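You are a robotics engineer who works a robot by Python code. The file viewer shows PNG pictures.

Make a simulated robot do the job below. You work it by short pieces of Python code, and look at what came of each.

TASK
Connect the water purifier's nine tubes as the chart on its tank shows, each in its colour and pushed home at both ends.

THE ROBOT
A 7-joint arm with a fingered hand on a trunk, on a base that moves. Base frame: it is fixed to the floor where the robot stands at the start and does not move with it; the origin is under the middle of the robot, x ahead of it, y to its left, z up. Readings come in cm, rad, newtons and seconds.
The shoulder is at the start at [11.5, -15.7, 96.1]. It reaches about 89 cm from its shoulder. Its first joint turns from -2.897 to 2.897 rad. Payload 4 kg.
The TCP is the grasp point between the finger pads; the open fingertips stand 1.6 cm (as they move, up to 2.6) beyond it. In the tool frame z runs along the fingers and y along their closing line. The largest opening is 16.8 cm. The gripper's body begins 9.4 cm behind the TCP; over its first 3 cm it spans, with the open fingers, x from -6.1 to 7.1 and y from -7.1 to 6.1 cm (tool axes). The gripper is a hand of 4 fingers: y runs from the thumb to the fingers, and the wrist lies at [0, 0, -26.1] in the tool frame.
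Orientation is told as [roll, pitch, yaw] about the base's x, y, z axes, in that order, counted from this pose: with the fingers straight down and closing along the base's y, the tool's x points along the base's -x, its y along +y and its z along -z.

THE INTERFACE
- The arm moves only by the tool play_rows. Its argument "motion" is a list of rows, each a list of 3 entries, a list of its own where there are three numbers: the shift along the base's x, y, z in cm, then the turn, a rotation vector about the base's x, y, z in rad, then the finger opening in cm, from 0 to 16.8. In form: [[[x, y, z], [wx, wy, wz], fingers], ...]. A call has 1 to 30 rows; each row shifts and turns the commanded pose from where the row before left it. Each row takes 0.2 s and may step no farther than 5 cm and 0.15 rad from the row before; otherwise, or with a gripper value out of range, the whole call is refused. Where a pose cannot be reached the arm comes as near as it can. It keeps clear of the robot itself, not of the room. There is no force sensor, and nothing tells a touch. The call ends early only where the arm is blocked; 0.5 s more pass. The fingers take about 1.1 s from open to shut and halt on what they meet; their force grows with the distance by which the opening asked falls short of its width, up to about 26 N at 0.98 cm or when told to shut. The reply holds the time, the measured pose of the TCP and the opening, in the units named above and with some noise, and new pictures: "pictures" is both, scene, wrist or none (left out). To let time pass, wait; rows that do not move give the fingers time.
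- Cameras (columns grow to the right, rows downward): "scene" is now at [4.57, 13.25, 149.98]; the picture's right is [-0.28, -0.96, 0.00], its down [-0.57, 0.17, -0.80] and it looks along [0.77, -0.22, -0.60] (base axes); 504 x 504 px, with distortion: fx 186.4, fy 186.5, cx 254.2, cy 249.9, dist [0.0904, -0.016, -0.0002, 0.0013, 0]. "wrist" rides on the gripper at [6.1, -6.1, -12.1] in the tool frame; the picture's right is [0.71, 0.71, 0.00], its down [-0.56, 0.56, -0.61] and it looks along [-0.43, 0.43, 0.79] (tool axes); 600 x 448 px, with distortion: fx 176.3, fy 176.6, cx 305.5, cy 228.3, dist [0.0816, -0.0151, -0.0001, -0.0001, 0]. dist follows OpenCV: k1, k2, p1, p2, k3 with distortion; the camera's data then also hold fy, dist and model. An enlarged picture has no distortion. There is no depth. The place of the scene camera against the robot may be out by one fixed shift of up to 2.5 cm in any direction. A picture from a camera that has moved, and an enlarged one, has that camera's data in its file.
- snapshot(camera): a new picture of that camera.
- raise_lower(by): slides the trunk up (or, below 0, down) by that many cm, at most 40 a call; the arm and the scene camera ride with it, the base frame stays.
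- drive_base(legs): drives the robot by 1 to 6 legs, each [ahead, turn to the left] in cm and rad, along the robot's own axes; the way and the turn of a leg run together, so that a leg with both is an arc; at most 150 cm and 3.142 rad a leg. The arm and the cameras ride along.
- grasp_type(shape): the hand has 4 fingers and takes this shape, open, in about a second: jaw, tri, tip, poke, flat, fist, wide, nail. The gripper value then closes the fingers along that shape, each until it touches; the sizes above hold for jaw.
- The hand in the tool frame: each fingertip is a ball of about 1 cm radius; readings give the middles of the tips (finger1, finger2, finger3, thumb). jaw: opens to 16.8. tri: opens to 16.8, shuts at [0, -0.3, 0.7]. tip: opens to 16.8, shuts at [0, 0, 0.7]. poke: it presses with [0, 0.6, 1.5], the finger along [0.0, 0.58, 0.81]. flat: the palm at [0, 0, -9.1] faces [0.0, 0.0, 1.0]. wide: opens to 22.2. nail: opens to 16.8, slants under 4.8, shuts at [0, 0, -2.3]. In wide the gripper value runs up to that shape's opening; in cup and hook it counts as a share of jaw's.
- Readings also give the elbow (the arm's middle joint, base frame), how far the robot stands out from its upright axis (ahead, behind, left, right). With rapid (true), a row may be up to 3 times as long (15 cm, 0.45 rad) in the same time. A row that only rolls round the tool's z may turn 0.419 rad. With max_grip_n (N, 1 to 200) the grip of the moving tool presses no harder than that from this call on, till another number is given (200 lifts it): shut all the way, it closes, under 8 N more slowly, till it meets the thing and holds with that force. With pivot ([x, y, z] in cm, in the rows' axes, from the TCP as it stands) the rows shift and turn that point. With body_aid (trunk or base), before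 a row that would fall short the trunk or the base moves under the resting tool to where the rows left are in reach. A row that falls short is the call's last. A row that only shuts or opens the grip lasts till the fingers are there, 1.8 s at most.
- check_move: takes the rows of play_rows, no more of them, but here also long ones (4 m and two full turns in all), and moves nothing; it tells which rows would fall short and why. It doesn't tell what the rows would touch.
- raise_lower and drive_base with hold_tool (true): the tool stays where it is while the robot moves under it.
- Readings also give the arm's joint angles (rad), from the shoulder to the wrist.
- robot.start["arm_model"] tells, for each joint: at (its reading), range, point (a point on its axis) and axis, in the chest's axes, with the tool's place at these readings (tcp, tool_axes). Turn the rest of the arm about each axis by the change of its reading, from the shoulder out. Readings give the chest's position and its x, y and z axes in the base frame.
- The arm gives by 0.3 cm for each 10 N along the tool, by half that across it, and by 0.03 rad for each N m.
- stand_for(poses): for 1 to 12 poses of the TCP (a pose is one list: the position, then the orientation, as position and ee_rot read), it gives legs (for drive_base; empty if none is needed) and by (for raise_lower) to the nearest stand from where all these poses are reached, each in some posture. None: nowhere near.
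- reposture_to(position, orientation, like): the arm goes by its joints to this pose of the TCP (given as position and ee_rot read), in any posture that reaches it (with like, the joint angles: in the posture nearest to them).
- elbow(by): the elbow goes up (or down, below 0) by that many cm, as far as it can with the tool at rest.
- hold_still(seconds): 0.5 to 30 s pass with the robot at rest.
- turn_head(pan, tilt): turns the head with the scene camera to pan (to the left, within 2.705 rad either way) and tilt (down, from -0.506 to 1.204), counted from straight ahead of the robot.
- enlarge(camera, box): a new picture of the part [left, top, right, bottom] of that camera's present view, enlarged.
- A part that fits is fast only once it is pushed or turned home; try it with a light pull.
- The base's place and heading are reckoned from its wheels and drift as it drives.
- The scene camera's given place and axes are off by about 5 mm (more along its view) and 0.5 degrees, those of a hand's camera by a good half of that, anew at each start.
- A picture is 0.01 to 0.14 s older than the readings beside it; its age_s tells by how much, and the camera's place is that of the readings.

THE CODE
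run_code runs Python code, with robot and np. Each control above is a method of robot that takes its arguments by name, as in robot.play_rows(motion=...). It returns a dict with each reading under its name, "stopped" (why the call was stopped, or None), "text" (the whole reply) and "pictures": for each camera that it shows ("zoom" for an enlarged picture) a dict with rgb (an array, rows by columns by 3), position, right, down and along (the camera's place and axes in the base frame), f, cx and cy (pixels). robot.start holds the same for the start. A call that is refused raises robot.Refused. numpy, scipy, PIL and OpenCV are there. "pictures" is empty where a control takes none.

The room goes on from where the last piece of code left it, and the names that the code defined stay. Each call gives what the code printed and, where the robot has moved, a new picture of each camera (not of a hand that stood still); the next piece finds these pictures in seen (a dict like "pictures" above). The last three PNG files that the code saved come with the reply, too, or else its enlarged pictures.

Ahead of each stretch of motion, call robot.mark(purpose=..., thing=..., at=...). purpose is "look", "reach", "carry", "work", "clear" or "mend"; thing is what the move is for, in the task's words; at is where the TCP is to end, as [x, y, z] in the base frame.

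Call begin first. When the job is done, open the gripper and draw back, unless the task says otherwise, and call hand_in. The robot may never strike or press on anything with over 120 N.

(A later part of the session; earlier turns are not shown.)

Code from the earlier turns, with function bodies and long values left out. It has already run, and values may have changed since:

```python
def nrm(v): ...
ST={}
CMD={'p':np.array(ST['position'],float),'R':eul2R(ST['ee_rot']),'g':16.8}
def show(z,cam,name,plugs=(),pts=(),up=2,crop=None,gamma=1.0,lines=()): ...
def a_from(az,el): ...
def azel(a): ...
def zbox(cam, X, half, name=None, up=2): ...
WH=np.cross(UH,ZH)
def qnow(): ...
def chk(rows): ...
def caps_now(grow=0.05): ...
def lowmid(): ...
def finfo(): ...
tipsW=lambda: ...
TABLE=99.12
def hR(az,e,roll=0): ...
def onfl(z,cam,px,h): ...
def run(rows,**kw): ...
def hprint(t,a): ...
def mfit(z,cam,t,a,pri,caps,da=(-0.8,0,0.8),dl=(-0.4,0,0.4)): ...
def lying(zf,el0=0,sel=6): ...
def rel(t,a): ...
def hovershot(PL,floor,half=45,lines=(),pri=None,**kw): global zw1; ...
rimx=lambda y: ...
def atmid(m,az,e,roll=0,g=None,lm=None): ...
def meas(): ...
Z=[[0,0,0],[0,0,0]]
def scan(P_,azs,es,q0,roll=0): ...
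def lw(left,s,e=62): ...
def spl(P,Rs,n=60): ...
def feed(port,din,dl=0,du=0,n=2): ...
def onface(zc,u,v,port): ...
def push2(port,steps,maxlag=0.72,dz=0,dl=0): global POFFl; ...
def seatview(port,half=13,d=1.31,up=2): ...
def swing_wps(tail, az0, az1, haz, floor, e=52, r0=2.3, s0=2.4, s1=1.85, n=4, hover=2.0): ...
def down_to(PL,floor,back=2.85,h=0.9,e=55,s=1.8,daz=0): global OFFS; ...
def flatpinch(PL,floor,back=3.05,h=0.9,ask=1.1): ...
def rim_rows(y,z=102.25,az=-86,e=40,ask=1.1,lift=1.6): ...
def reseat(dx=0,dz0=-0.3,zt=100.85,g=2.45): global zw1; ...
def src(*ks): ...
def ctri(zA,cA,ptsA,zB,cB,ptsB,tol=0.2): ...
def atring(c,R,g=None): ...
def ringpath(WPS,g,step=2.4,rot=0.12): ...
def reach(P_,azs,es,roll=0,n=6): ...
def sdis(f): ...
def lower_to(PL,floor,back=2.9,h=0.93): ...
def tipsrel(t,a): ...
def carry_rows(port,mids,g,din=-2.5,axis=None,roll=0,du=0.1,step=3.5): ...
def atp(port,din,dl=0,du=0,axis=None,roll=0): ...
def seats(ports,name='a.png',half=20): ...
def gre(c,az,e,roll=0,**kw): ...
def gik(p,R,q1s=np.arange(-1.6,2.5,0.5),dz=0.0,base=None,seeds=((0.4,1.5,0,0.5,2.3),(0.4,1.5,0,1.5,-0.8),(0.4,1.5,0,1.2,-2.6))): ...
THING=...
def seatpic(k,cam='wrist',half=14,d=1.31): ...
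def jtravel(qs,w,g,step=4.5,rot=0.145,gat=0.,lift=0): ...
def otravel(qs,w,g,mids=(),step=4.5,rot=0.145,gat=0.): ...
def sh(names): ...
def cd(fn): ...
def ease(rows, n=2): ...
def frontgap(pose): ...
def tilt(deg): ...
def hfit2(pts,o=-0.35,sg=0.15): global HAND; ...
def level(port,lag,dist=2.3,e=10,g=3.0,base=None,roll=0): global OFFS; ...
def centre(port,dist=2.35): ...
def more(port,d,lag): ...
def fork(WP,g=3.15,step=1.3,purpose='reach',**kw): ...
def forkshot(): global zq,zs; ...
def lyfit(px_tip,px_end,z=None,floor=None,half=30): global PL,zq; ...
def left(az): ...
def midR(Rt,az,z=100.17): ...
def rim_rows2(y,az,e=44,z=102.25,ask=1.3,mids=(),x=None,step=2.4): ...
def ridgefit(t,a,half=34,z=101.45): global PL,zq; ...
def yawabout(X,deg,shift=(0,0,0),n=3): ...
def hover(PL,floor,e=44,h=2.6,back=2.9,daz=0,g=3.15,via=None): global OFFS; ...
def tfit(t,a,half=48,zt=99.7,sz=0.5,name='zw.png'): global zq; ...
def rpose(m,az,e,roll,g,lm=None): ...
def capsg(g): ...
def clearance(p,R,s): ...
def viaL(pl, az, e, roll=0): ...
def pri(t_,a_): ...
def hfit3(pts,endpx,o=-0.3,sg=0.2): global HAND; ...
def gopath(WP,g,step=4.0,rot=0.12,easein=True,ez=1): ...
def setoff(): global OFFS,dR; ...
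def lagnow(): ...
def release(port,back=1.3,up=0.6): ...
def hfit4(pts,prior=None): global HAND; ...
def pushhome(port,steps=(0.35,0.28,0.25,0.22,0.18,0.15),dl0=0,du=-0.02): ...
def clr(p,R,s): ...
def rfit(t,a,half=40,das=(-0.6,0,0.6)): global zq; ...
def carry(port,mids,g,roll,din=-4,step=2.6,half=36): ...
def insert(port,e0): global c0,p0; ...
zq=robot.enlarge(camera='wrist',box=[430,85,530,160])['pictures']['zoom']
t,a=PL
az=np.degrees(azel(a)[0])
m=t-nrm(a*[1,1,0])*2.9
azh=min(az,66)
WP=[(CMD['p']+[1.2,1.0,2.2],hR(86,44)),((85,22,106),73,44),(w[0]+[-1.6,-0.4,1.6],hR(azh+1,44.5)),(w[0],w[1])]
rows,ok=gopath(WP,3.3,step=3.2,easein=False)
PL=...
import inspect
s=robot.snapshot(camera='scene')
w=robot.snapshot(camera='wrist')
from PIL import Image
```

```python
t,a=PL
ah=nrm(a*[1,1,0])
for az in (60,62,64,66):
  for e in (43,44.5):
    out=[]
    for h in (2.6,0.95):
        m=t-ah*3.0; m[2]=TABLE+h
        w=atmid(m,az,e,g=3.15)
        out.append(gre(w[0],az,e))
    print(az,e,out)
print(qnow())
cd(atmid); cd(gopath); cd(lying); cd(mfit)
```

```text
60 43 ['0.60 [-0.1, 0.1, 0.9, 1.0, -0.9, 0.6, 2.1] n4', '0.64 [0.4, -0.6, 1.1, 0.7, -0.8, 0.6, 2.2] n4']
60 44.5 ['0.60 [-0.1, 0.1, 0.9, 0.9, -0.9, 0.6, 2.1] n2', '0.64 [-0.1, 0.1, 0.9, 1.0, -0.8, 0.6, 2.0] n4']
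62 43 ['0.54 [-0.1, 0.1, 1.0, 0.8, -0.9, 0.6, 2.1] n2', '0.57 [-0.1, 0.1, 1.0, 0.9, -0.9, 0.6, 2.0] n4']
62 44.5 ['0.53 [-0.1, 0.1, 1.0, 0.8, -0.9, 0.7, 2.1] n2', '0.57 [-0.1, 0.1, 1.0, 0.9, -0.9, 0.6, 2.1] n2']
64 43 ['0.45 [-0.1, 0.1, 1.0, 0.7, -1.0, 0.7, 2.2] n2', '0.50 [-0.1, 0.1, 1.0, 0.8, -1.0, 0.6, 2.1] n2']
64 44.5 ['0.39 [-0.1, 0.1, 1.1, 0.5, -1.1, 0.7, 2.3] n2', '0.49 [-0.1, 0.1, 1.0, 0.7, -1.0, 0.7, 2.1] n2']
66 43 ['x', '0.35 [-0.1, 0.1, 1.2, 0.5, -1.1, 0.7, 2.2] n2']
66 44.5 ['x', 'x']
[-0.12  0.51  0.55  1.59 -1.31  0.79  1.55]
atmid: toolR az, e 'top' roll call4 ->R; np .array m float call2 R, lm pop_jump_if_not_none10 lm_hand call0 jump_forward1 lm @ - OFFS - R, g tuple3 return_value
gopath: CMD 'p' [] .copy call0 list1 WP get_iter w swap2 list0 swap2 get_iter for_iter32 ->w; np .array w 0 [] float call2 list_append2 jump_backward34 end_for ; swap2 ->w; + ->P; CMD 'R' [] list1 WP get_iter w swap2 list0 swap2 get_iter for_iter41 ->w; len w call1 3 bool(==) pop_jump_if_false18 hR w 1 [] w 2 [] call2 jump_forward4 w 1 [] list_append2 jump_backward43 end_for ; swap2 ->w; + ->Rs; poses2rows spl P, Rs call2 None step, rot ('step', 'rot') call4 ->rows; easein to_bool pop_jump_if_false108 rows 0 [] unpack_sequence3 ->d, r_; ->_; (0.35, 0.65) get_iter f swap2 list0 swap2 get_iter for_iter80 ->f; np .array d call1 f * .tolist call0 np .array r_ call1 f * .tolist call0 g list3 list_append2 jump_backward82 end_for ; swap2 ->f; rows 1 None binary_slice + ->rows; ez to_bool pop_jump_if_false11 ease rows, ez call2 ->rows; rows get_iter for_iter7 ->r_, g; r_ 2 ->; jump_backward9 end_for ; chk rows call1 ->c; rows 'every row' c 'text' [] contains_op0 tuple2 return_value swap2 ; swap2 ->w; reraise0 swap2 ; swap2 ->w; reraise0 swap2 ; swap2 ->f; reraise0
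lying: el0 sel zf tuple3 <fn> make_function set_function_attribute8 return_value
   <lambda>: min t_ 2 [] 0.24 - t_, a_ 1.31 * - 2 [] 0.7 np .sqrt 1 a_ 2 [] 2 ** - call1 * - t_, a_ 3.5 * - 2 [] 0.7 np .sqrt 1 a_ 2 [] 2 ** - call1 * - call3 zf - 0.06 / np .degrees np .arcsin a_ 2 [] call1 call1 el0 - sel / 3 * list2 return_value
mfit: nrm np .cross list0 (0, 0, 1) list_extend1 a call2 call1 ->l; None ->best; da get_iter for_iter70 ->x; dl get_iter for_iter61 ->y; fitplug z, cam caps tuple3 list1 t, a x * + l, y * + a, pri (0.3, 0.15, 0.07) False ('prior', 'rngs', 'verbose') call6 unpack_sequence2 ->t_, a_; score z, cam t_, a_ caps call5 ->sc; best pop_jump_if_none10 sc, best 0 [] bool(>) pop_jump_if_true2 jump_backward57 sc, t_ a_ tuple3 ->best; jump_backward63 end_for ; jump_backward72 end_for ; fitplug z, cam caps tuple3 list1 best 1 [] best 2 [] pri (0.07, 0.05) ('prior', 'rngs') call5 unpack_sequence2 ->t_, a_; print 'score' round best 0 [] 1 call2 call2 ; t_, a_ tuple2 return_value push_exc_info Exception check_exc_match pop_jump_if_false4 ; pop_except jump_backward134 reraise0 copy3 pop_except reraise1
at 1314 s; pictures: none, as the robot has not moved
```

```python
t,a=PL
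ah=nrm(a*[1,1,0]); m=t-ah*3.0; m[2]=TABLE+2.6
w=atmid(m,62,44,g=3.15)
rows,ok=gopath([((82,17.5,104.6),76,44),((89,22,104.2),66,44),(w[0],w[1])],3.15,step=3.2)
print(ok,len(rows))
if ok:
    robot.mark(purpose='reach',thing=THING,at=w[0].tolist())
    run(rows,max_grip_n=8)
    PL=hovershot(PL,TABLE); print(PL,np.degrees(azel(PL[1])))
```

```text
10 rows: every row is in reach
True 10
t 1316.1 stop None cmd [ 94.67  24.18 102.5 ] read-cmd [-0.59  0.36  0.35] g 3.24 q [-0.17  0.21  0.93  0.87 -0.94  0.65  2.11]
   err [-0.63  0.39  0.41] [-0.    0.01 -0.01]
fit tip [94.49 27.08 99.84] az,el [77.5 -1.9] n [65] med 0.27 sd [0.01 0.02 0.07] [0.23 0.96] {}
score 57.6
back,left,up [3.35 0.16 1.25]
(array([94.49, 27.08, 99.84]), array([ 0.22,  0.98, -0.03])) [77.55 -1.9 ]
at 1316 s; pictures: scene, wrist, zw.png
```

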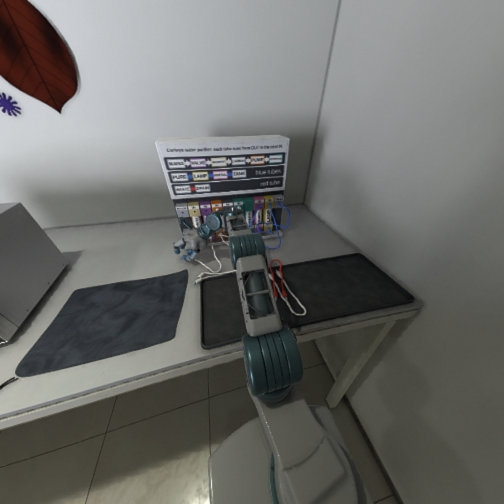

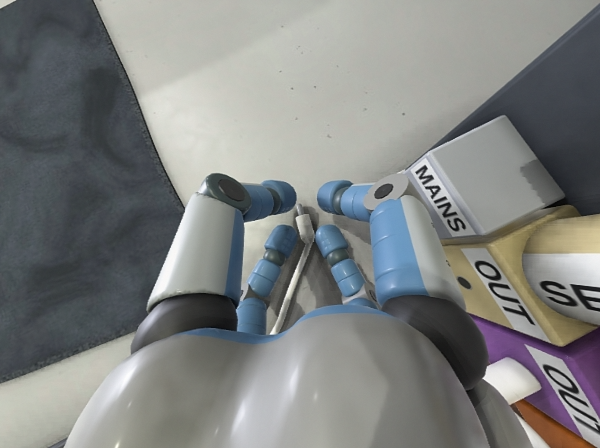

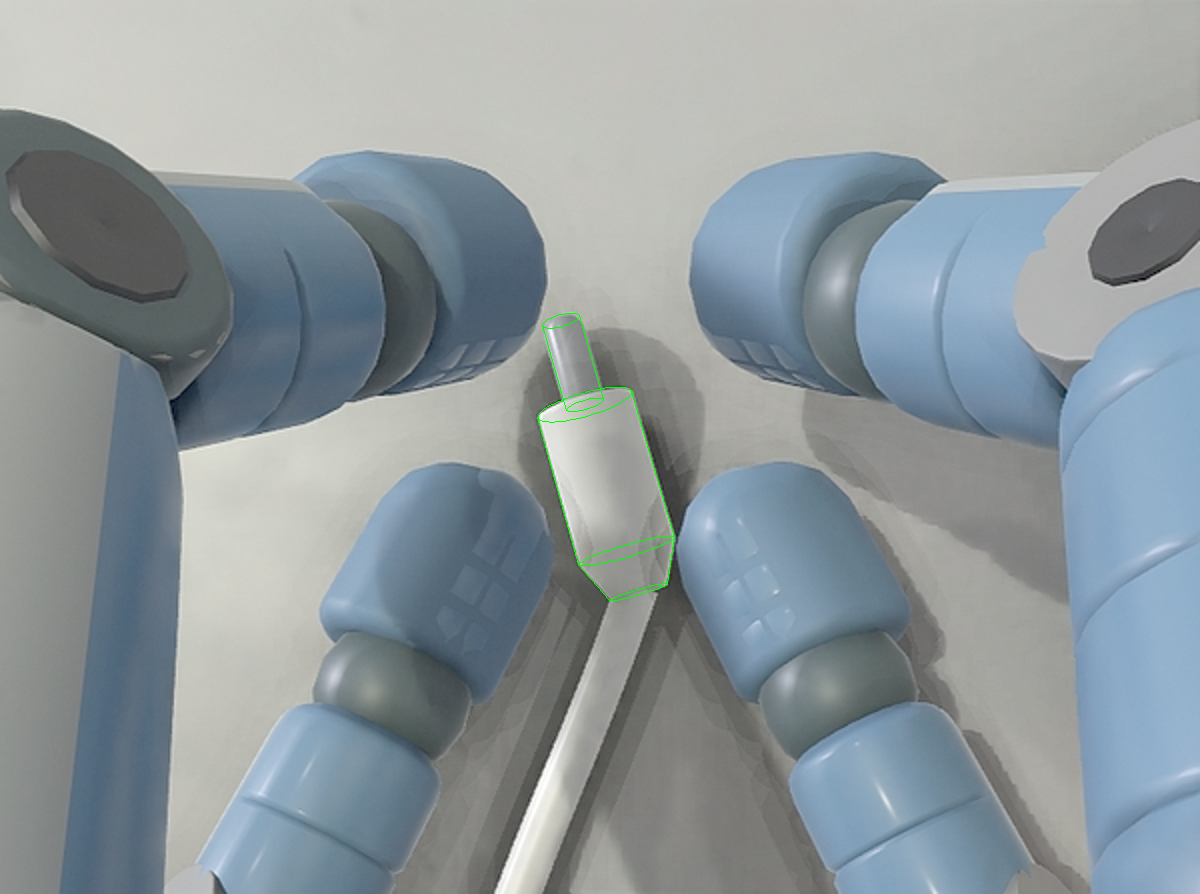

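```python
lower_to(PL,TABLE,back=2.95,h=0.97)
finfo()
```

```text
down [ 93.93  24.19 100.08] [ 2.95 -0.08  0.14] [-0.55  0.37  0.39]
g 3.24 tips(u,w,z): cam side [ 1.73 -1.83  0.75] [1.7  1.68 0.68] far side [-1.7  -1.76  0.63] [-1.85  1.82  0.6 ] z world [102.47 100.09 100.06 102.54]
at 1318 s; pictures: scene, wrist
```

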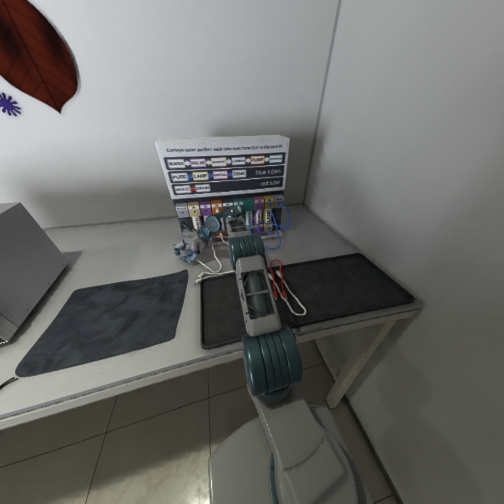

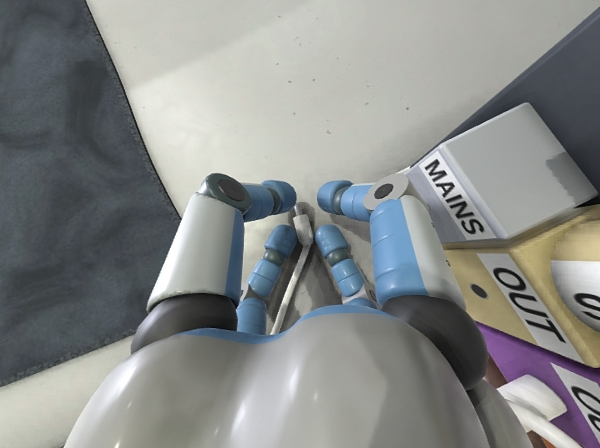

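```python
run([[[0,0,0.02],[0,0,0],2.6]],max_grip_n=8,quiet=True); finfo()
run([[[0,0,-0.08],[0,0,0],1.3],Z+[1.3],Z+[1.3]],max_grip_n=8,quiet=True); finfo()
zw1=zbox('wrist',[lowmid()],38); show(zw1,'w','zw.png',gamma=0.6)
```

```text
g 2.49 tips(u,w,z): cam side [ 0.96 -1.02  0.36] [1.15 1.17 0.53] far side [-1.03 -1.09  0.4 ] [-1.2   1.23  0.34] z world [102.19 100.74 100.68 102.23]
g 1.18 tips(u,w,z): cam side [ 1.1  -1.09  0.63] [1.18 1.17 0.72] far side [-1.14 -1.11  0.74] [-1.2   1.19  0.7 ] z world [102.11 100.42 100.43 102.12]
at 1320 s; pictures: scene, wrist, zw.png
```

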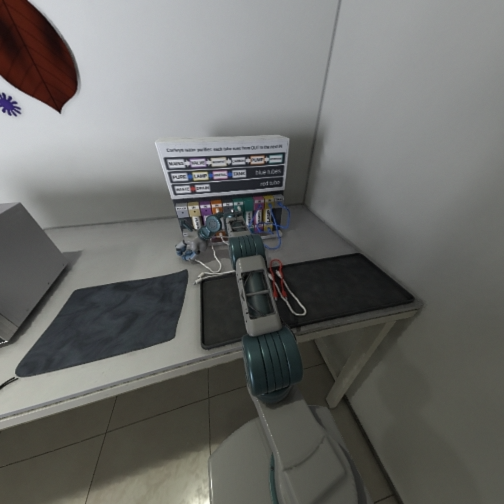

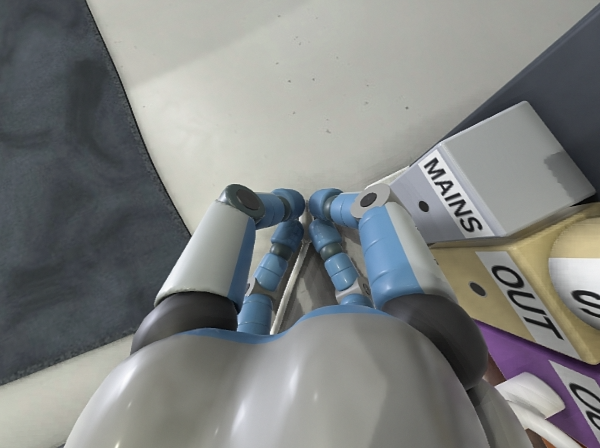

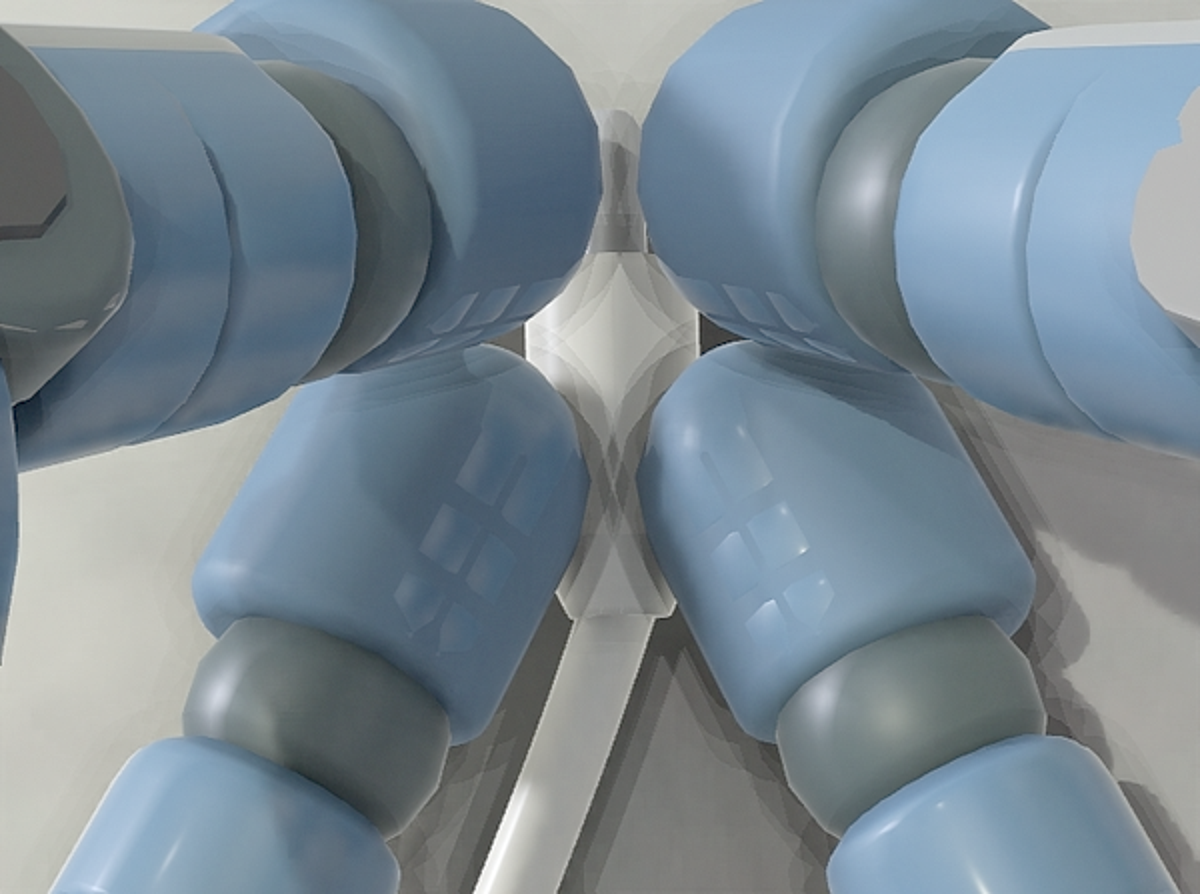

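```python
t,a=PL
ah=a_from(62,0) if False else np.array([np.cos(np.radians(62)),np.sin(np.radians(62)),0])
lm_=lowmid(); t0=lm_+ah*2.8; t0[2]=99.82
cam=zw1['pictures']['zoom'] if 'pictures' in zw1 else zw1
print(cam['f'],cam['position'])
for z in (99.5,99.82,100.1):
    A=onfl(zw1,'w',(527,335),z);B=onfl(zw1,'w',(699,335),z); print(z,np.linalg.norm(A-B))
t1,a1=mfit(zw1,'w',t0,ah,None,caps_now(0.05)) if False else (None,None)
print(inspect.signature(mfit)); print(ST['fingertips'],ST['gripper_width'],meas()[0]-CMD['p'])
print(onfl(zw1,'w',(618,115),99.82),onfl(zw1,'w',(618,615),99.82),lm_)
print(tipsW())
```

```text
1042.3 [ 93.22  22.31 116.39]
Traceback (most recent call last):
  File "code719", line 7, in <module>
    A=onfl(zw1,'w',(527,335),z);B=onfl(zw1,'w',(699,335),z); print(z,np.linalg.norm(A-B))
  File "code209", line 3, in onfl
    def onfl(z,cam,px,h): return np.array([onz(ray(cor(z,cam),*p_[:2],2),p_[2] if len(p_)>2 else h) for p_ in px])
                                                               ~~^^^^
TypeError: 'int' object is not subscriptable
at 1320 s; pictures: none, as the robot has not moved
```

```python
for z in (99.5,99.82,100.1):
    A,B=onfl(zw1,'w',[(527,335),(699,335)],z); print(z,np.linalg.norm(A-B))
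print(ST['fingertips'],ST['gripper_width'],meas()[0]-CMD['p'])
print(onfl(zw1,'w',[(618,115),(618,615)],99.82),lm_)
print(onfl(zw1,'w',[(590,480),(637,480)],100.45))
t1,a1=mfit(zw1,'w',t0,ah,lying(TABLE),caps_now(0.05)); print(rel(t1,a1))
show(zw1,'w','zw.png',[(t1,a1)],gamma=0.6)
```

```text
99.5 1.4121856788148837
99.82 1.385314286015743
100.1 1.3618018173164903
[[1.55, -0.01, 0.63], [-0.02, 1.59, 0.74], [-1.69, 0.01, 0.7], [0.01, -1.66, 0.72]] 1.18 [-0.56  0.2   0.44]
[[95.6  26.93 99.82]
 [93.66 23.33 99.82]] [ 94.16  24.46 100.43]
[[ 93.95  24.31 100.45]
 [ 94.27  24.14 100.45]]
fit tip [94.79 26.18 99.32] az,el [63.8  0.2] n [19] med 0.23 sd [0.01 0.01 0.09] [0.2  1.11] {}
score 12.0
[ 1.82 -0.19  1.11]
at 1320 s; pictures: zw.png
```

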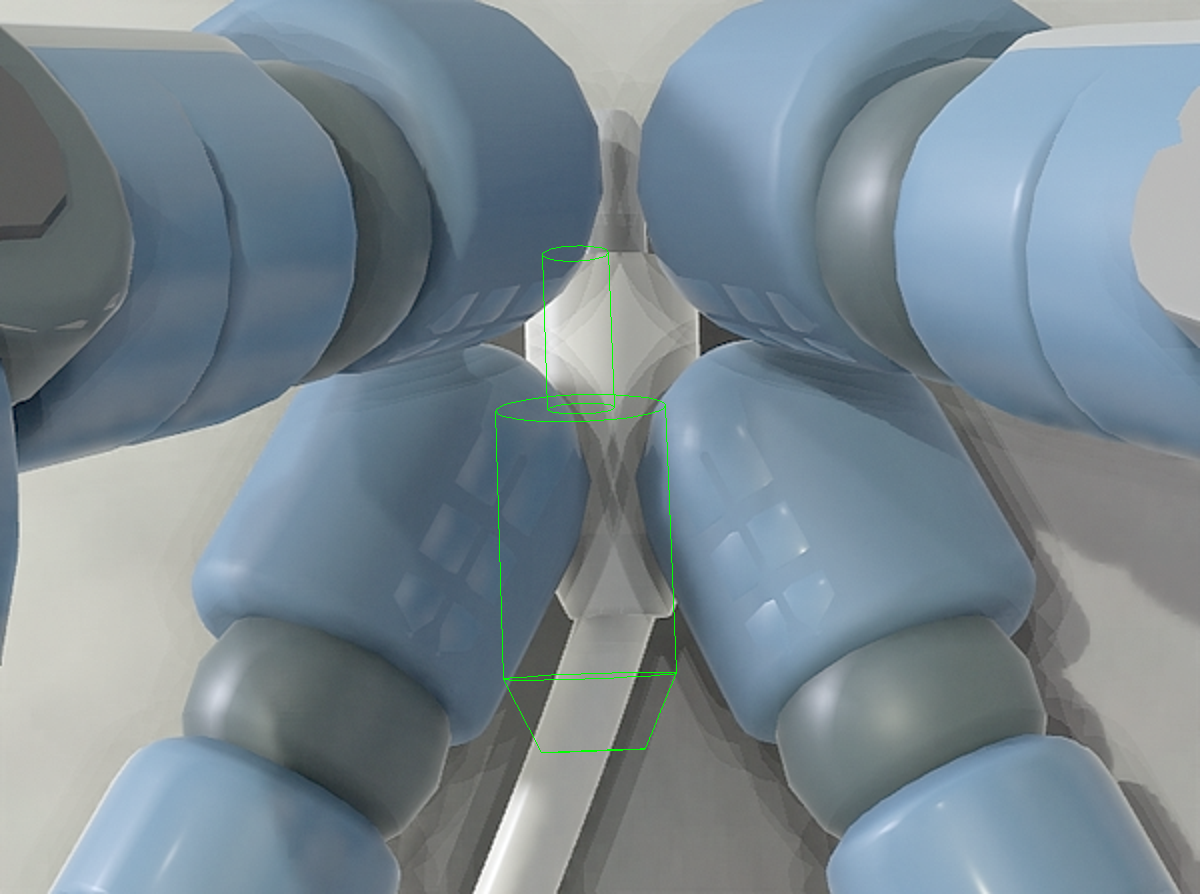

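```python
X=onfl(zw1,'w',[(618,115),(618,615)],99.82)
PL=(X[0],nrm(X[0]-X[1]))
robot.mark(purpose='mend',thing=THING,at=CMD['p'].tolist())
run([Z+[3.15]],max_grip_n=8,quiet=True); finfo()
PL=hovershot(PL,TABLE); print(PL)
```

```text
g 3.17 tips(u,w,z): cam side [ 1.73 -1.84  0.63] [1.77 1.77 0.73] far side [-1.87 -1.96  0.52] [-1.85  1.83  0.59] z world [102.5  100.   100.01 102.5 ]
fit tip [95.47 26.96 99.76] az,el [63.3 -1.8] n [78] med 0.32 sd [0.01 0.01 0.05] [0.19 0.88] {}
score 66.6
back,left,up [ 3.4  -0.04  0.14]
(array([95.47, 26.96, 99.76]), array([ 0.45,  0.89, -0.03]))
at 1321 s; pictures: scene, wrist, zw.png
```

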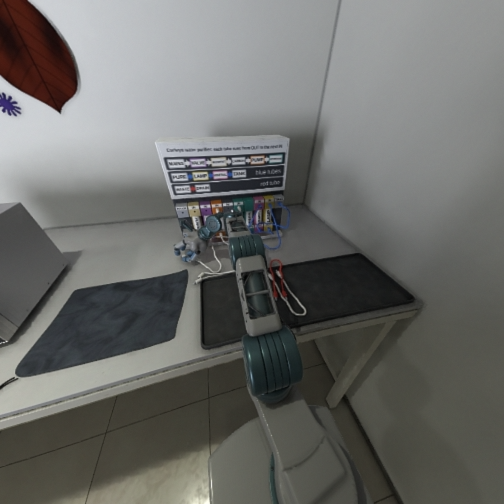

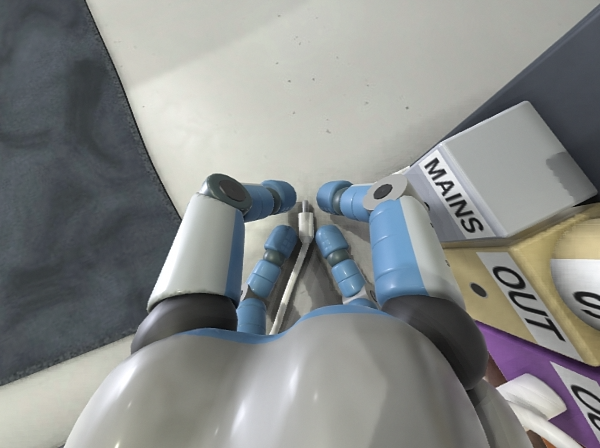

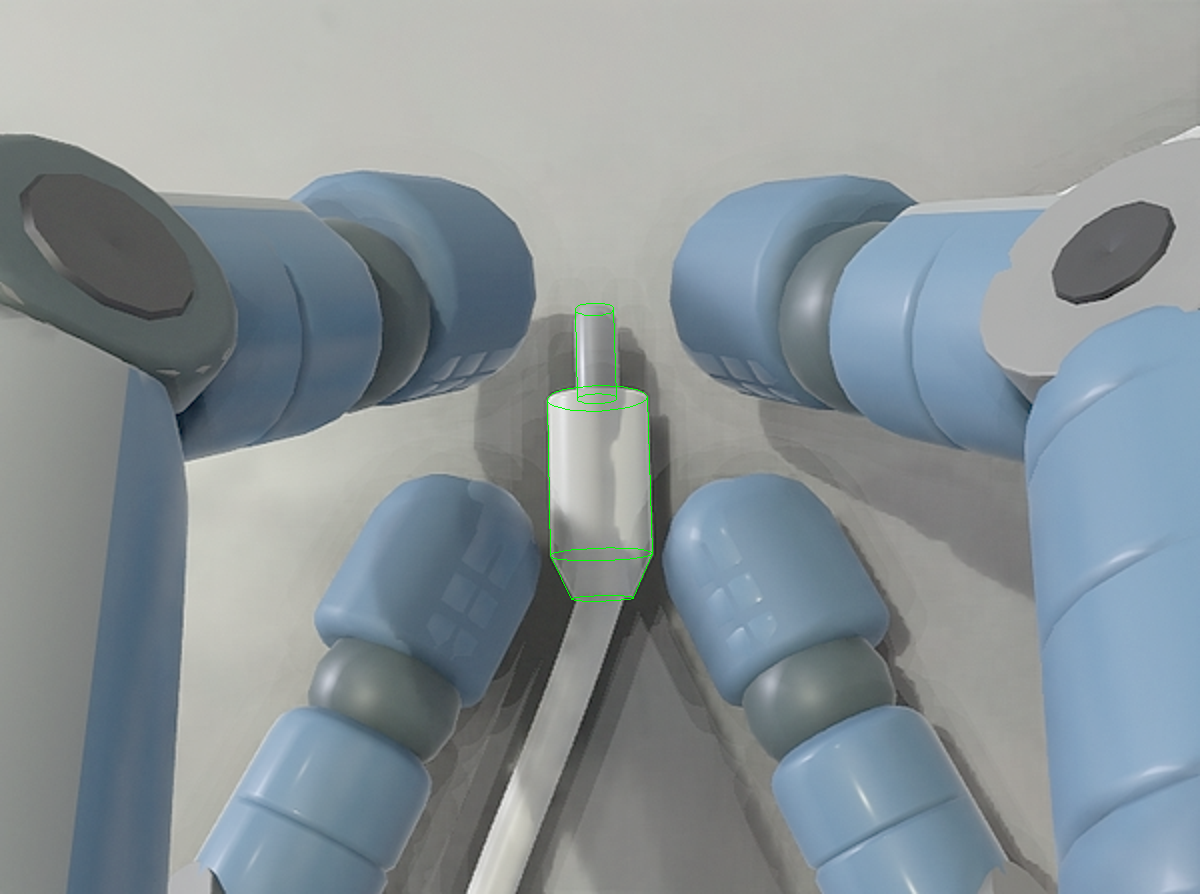

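```python
t,a=PL; ah=nrm(a*[1,1,0])
d=ah*0.5; d[2]=0.05
robot.mark(purpose='reach',thing=THING,at=(CMD['p']+d).tolist())
run([[d.tolist(),[0,0,0],3.15]],max_grip_n=8,quiet=True); finfo(); print(rel(t,a))
run([Z+[2.6]],max_grip_n=8,quiet=True); finfo(); print(rel(t,a))
PL=hovershot(PL,TABLE); print(PL)
```

```text
g 3.15 tips(u,w,z): cam side [ 1.73 -1.84  0.63] [1.77 1.77 0.73] far side [-1.75 -1.7   0.67] [-1.85  1.83  0.59] z world [102.72 100.21 100.23 102.71]
[2.85 0.06 0.37]
g 2.55 tips(u,w,z): cam side [ 1.63 -1.65  0.73] [1.55 1.63 0.75] far side [-1.54 -1.56  0.71] [-1.53  1.63  0.76] z world [102.58 100.33 100.33 102.54]
[2.6  0.03 0.49]
fit tip [95.44 26.96 99.87] az,el [63.2 -0.6] n [58] med 0.35 sd [0.01 0.01 0.06] [0.22 0.81] {}
score 47.4
back,left,up [ 2.57 -0.    0.43]
(array([95.44, 26.96, 99.87]), array([ 0.45,  0.89, -0.01]))
at 1323 s; pictures: scene, wrist, zw.png
```

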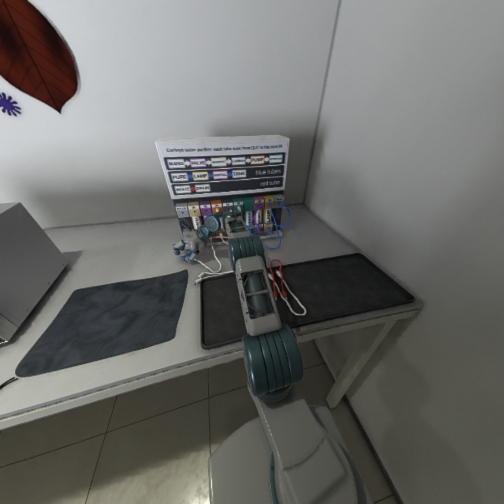

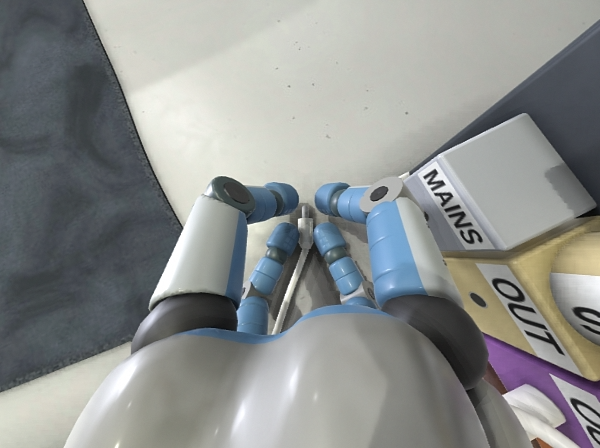

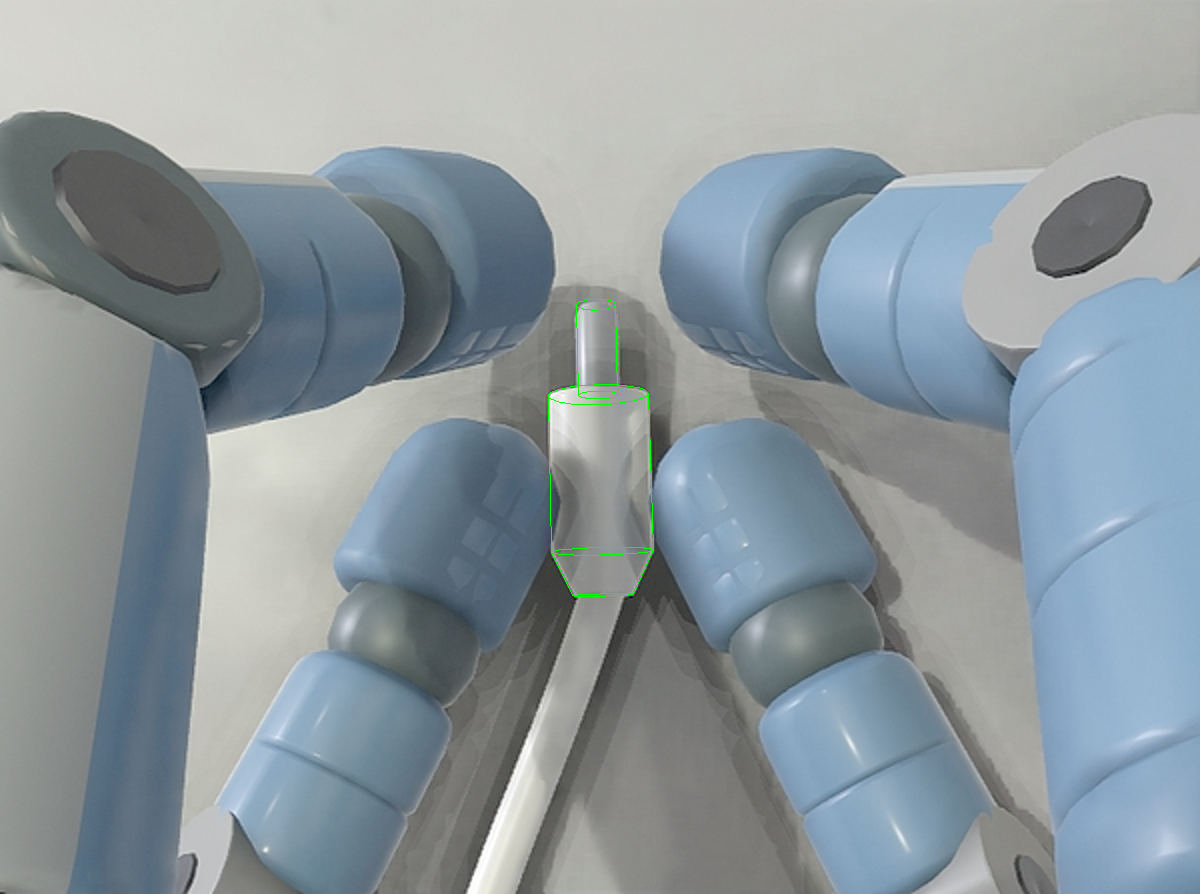

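```python
t,a=PL; ah=nrm(a*[1,1,0])
d=-ah*0.15; d[2]=-0.24
run([[d.tolist(),[0,0,0],2.6]],max_grip_n=8,quiet=True); finfo(); print(rel(t,a), meas()[0]-CMD['p'])
rr,pe=rim_rows2(13.5,88,x=rimx(13.5)+0.1,mids=[((-1,-0.2,2.4),64,44.5),((-8,-2,3.6),73,44),((-15,-8,3.8),83,44)])
print(chk(rr)['text'],pe,len(rr))
```

```text
g 2.46 tips(u,w,z): cam side [ 1.63 -1.65  0.73] [1.55 1.63 0.75] far side [-1.54 -1.56  0.71] [-1.5   1.53  0.71] z world [102.22  99.96 100.03 102.18]
[2.69 0.12 0.09] [-0.68  0.29  0.45]
14 rows: every row is in reach
every row is in reach
fingertips at the last pose, as now bent (base frame): [[77.0, 15.5, 104.3], [76.8, 13.3, 102.1], [73.7, 13.4, 102.1], [73.7, 15.7, 104.4]] [ 75.89  13.75 103.16] 14
at 1323 s; pictures: scene, wrist
```

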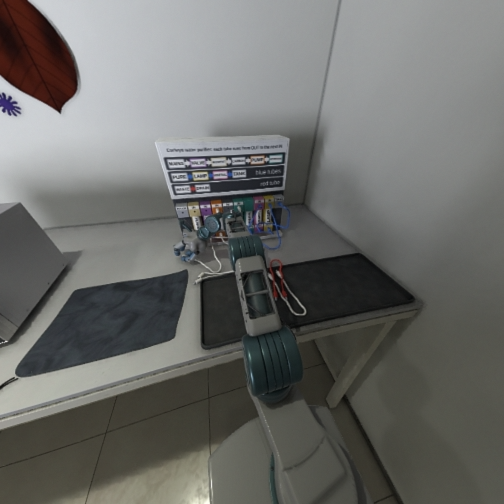

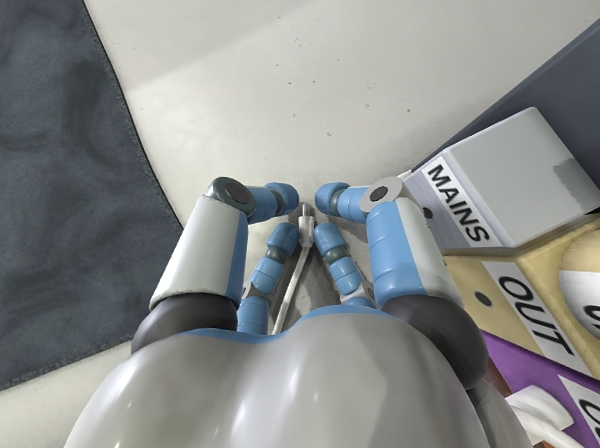

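```python
run([Z+[1.3]]*2,max_grip_n=8,quiet=True); finfo()
f=np.array(ST['fingertips']); wl=(abs(f[1]@WH)+abs(f[2]@WH))/2
print('low',wl)
if 1.24<wl<1.5:
    robot.mark(purpose='carry',thing=THING,at=pe.tolist())
    run(rr,max_grip_n=8); finfo()
zw1=zbox('wrist',[lowmid()],38); show(zw1,'w','zw.png',gamma=0.6)
```

```text
g 1.16 tips(u,w,z): cam side [ 1.15 -1.1   0.75] [1.06 1.12 0.6 ] far side [-1.35 -1.34  0.92] [-1.29  1.34  0.75] z world [101.86  99.94 100.13 101.92]
low 1.336431816442575
t 1327.8 stop None cmd [ 75.89  13.75 103.16] read-cmd [-0.65  0.28  0.45] g 1.22 q [-0.1   0.47  0.54  1.61 -1.3   0.78  1.55]
   err [-0.65  0.43  0.49] [-0.    0.01 -0.01]
g 1.22 tips(u,w,z): cam side [ 1.15 -1.1   0.75] [1.06 1.12 0.6 ] far side [-1.18 -1.11  0.76] [-1.33  1.29  0.69] z world [103.94 102.26 102.22 104.  ]
at 1328 s; pictures: scene, wrist, zw.png
```

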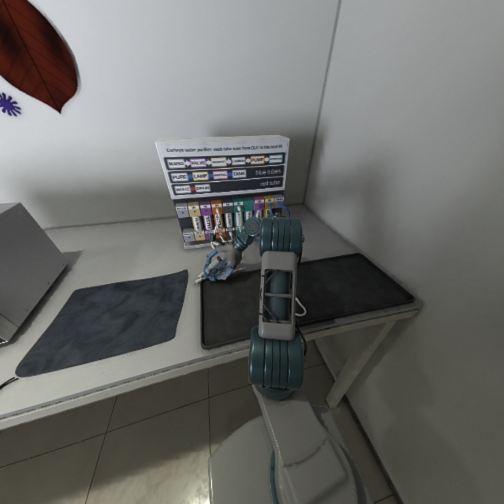

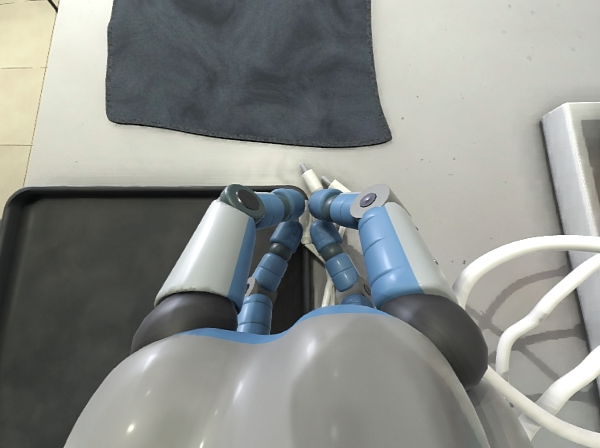

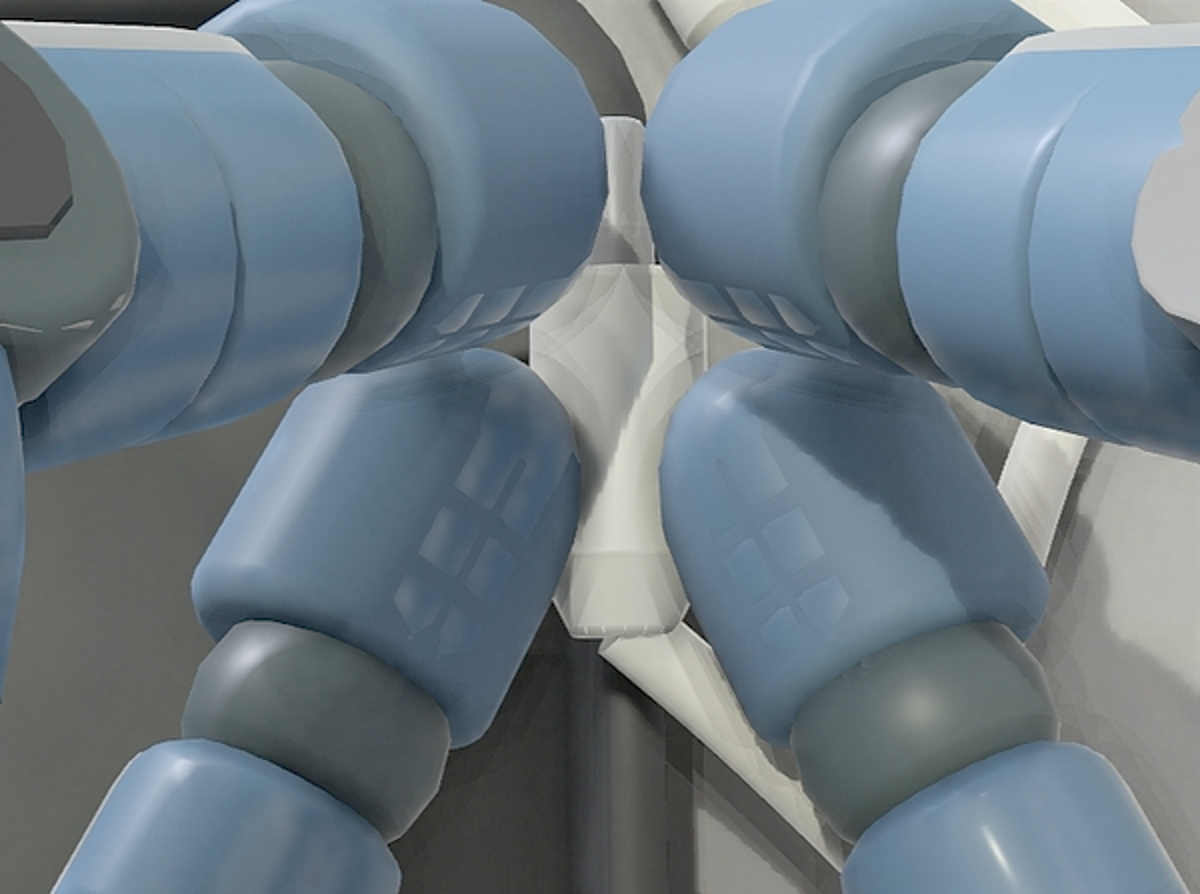

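```python
print(onfl(zw1,'w',[(570,800),(692,800),(617,400)],100.7), rimx(12), lowmid())
robot.mark(purpose='work',thing=THING,at=(CMD['p']+[0,0,-1.5]).tolist())
reseat(0.05,-0.42,zt=100.8,g=2.95)
```

```text
[[ 74.7   11.22 100.7 ]
 [ 75.71  11.18 100.7 ]
 [ 75.24  14.56 100.7 ]] 75.17439999999999 [ 75.12  13.84 102.24]
t 1330.9 stop None cmd [ 75.94  13.75 101.72] read-cmd [-0.65  0.25  0.6 ] g 2.83 q [-0.11  0.48  0.56  1.63 -1.26  0.77  1.49]
   err [-0.59  0.3   0.58] [-0.    0.01 -0.01]
g 2.83 tips(u,w,z): cam side [ 1.73 -1.7   0.8 ] [1.81 1.73 0.64] far side [-1.75 -1.65  0.58] [-1.8   1.73  0.64] z world [102.98 100.64 100.58 103.17]
[ 75.28  13.27 100.6 ]
at 1331 s; pictures: scene, wrist, zw.png
```

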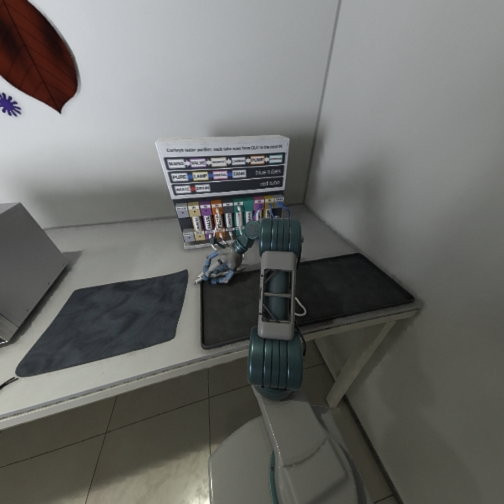

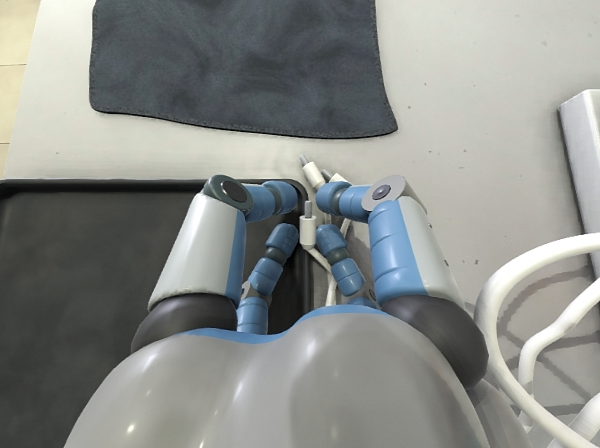

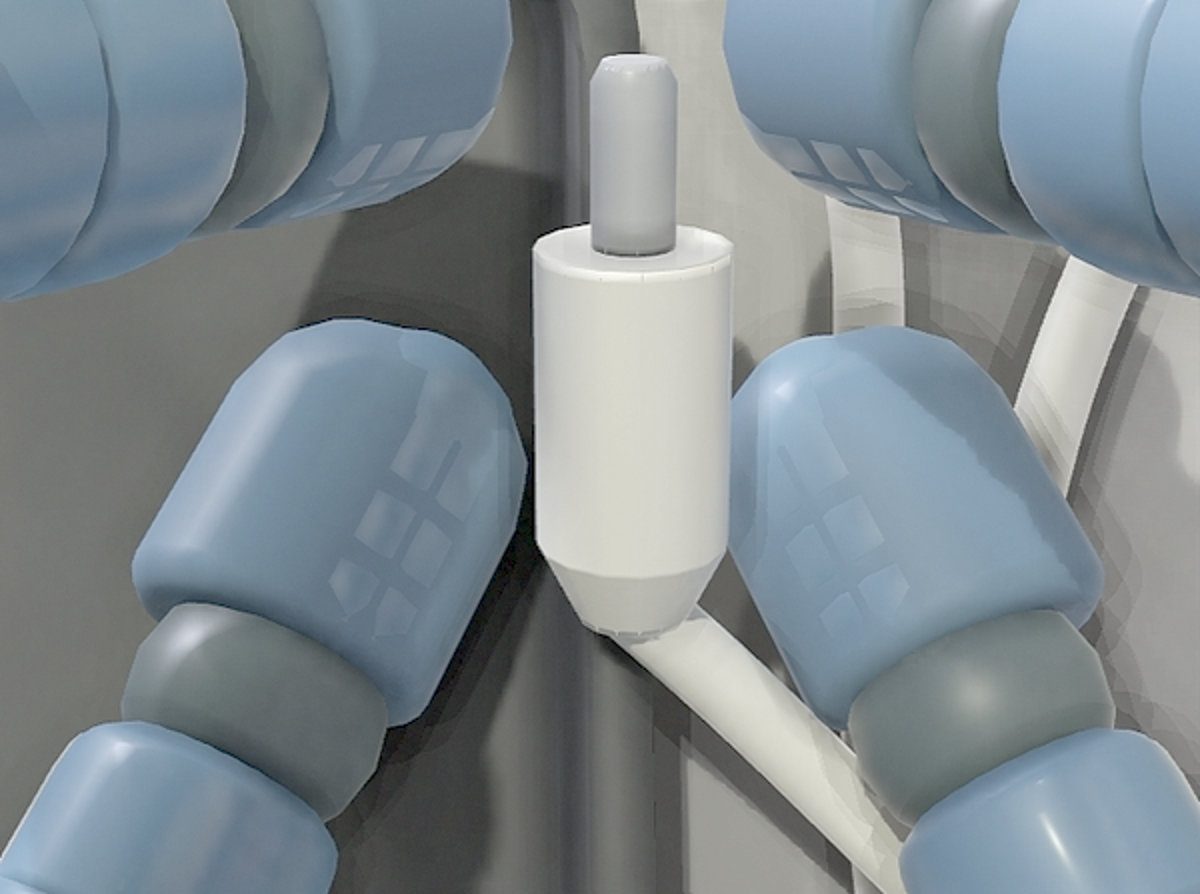

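```python
X=onfl(zw1,'w',[(634,62,102.1),(640,625,101.3)],101.5)
t1,a1=X[0],nrm(X[0]-X[1])
PL=rfit(t1,a1); print(PL); print(rel(*PL)); finfo()
cd(rfit); cd(rel); cd(tipsrel); cd(hprint); cd(carry); cd(carry_rows)
```

```text
fit tip [ 75.59  15.8  102.84] az,el [87.8 20.9] n [86] med 1.14 sd [0.01 0.01 0.04] [0.17 0.47] {}
score 65.9
tips back,left,up [[-0.07, -1.57, 0.11], [3.18, -1.48, -1.16], [3.17, 1.89, -1.22], [-0.1, 1.86, 0.3]] dist [1.58 1.88 2.25 1.88]
hinge [ 75.44  11.96 101.37]
(array([ 75.59,  15.8 , 102.84]), array([0.04, 0.93, 0.36]))
[ 3.18  0.2  -1.19]
g 2.83 tips(u,w,z): cam side [ 1.73 -1.7   0.8 ] [1.81 1.73 0.64] far side [-1.75 -1.65  0.58] [-1.8   1.73  0.64] z world [102.97 100.63 100.57 103.16]
rfit: zbox 'wrist' t, a 2.2 * - list1 half call3 ->zq; mfit zq 'w' t, a <fn> make_function caps_now -0.05 call1 das (-0.25, 0, 0.25) ('da', 'dl') call8 unpack_sequence2 ->t, a; tipsrel t, a call2 ; show zq 'w' 'zw.png' t, a tuple2 list1 0.6 ('gamma',) call5 ; print 'hinge' t 4.11 a * - call2 ; t, a tuple2 return_value
   <lambda>: t_ 2.4 a_ * - 2 [] 101.45 - 0.3 / list1 return_value
rel: lowmid call0 t - ->d; nrm np .cross list0 (0, 0, 1) list_extend1 a call2 call1 ->l; np .array d unary_negative a @ d, l @ d np .cross a, l call2 @ list3 call1 return_value
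tipsrel: nrm np .cross list0 (0, 0, 1) list_extend1 a call2 call1 ->l; np .cross a, l call2 ->u; tipsW call0 t - ->d; np .c_ d unary_negative a @ d, l @ d, u @ tuple3 [] ->o; print 'tips back,left,up' o .round 2 call1 .tolist call0 'dist' np .hypot o None None slice2 1 tuple2 [] o None None slice2 2 tuple2 [] call2 .round 2 call1 call4 ; return_const0
hprint: lowmid call0 t - ->d; nrm np .cross list0 (0, 0, 1) list_extend1 a call2 call1 ->l; inhand t, a call2 ->h; print 'back %.2f left %.2f up %.2f' d unary_negative a @ d, l @ d np .cross a, l call2 @ tuple3 % 'tip uwz' np .array h 0 [] UH @ h 0 [] WH @ h 0 [] 2 [] list3 call1 'theta %.1f lat %.1f' np .degrees np .arctan2 h 1 [] UH @ h 1 [] 2 [] call2 call1 np .degrees h 1 [] WH @ call1 tuple2 % call4 ; h return_value
carry: carry_rows port, mids g, din tilt 1.5 call1 roll, step ('din', 'axis', 'roll', 'step') call7 unpack_sequence3 ->rows, ok; ->w; rows 0 [] unpack_sequence3 ->d, r_; ->g_; (0.35, 0.65) get_iter f swap2 list0 swap2 get_iter for_iter80 ->f; np .array d call1 f * .tolist call0 np .array r_ call1 f * .tolist call0 g list3 list_append2 jump_backward82 end_for ; swap2 ->f; rows 1 None binary_slice + ->rows; ease rows 2 call2 ->rows; print ok len rows call1 w 0 [] call3 ; ok to_bool pop_jump_if_false72 robot .mark 'carry' THING w 0 [] .tolist call0 ('purpose', 'thing', 'at') call3 ; run rows 14 ('max_grip_n',) call2 ; finfo call0 ; pshot port, half ('half',) call2 ; return_const0 return_const0 swap2 ; swap2 ->f; reraise0
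carry_rows: atport port, din 0 du, axis roll call6 ->w; CMD 'p' [] .copy call0 list1 ->P; CMD 'R' [] list1 ->Rs; mids get_iter for_iter72 unpack_sequence3 ->p_, az; ->e, P; .append np .array p_ float call2 call1 ; Rs .append hR az, e call2 call1 ; jump_backward74 end_for ; P .append w 0 [] call1 ; Rs .append w 1 [] call1 ; poses2rows spl P, Rs call2 None step 0.14 ('step', 'rot') call4 ->rows; rows get_iter for_iter7 ->r_, g; r_ 2 ->; jump_backward9 end_for ; chk rows call1 ->r; rows 'every row' r 'text' [] contains_op0 w tuple3 return_value
at 1333 s; pictures: zw.png
```

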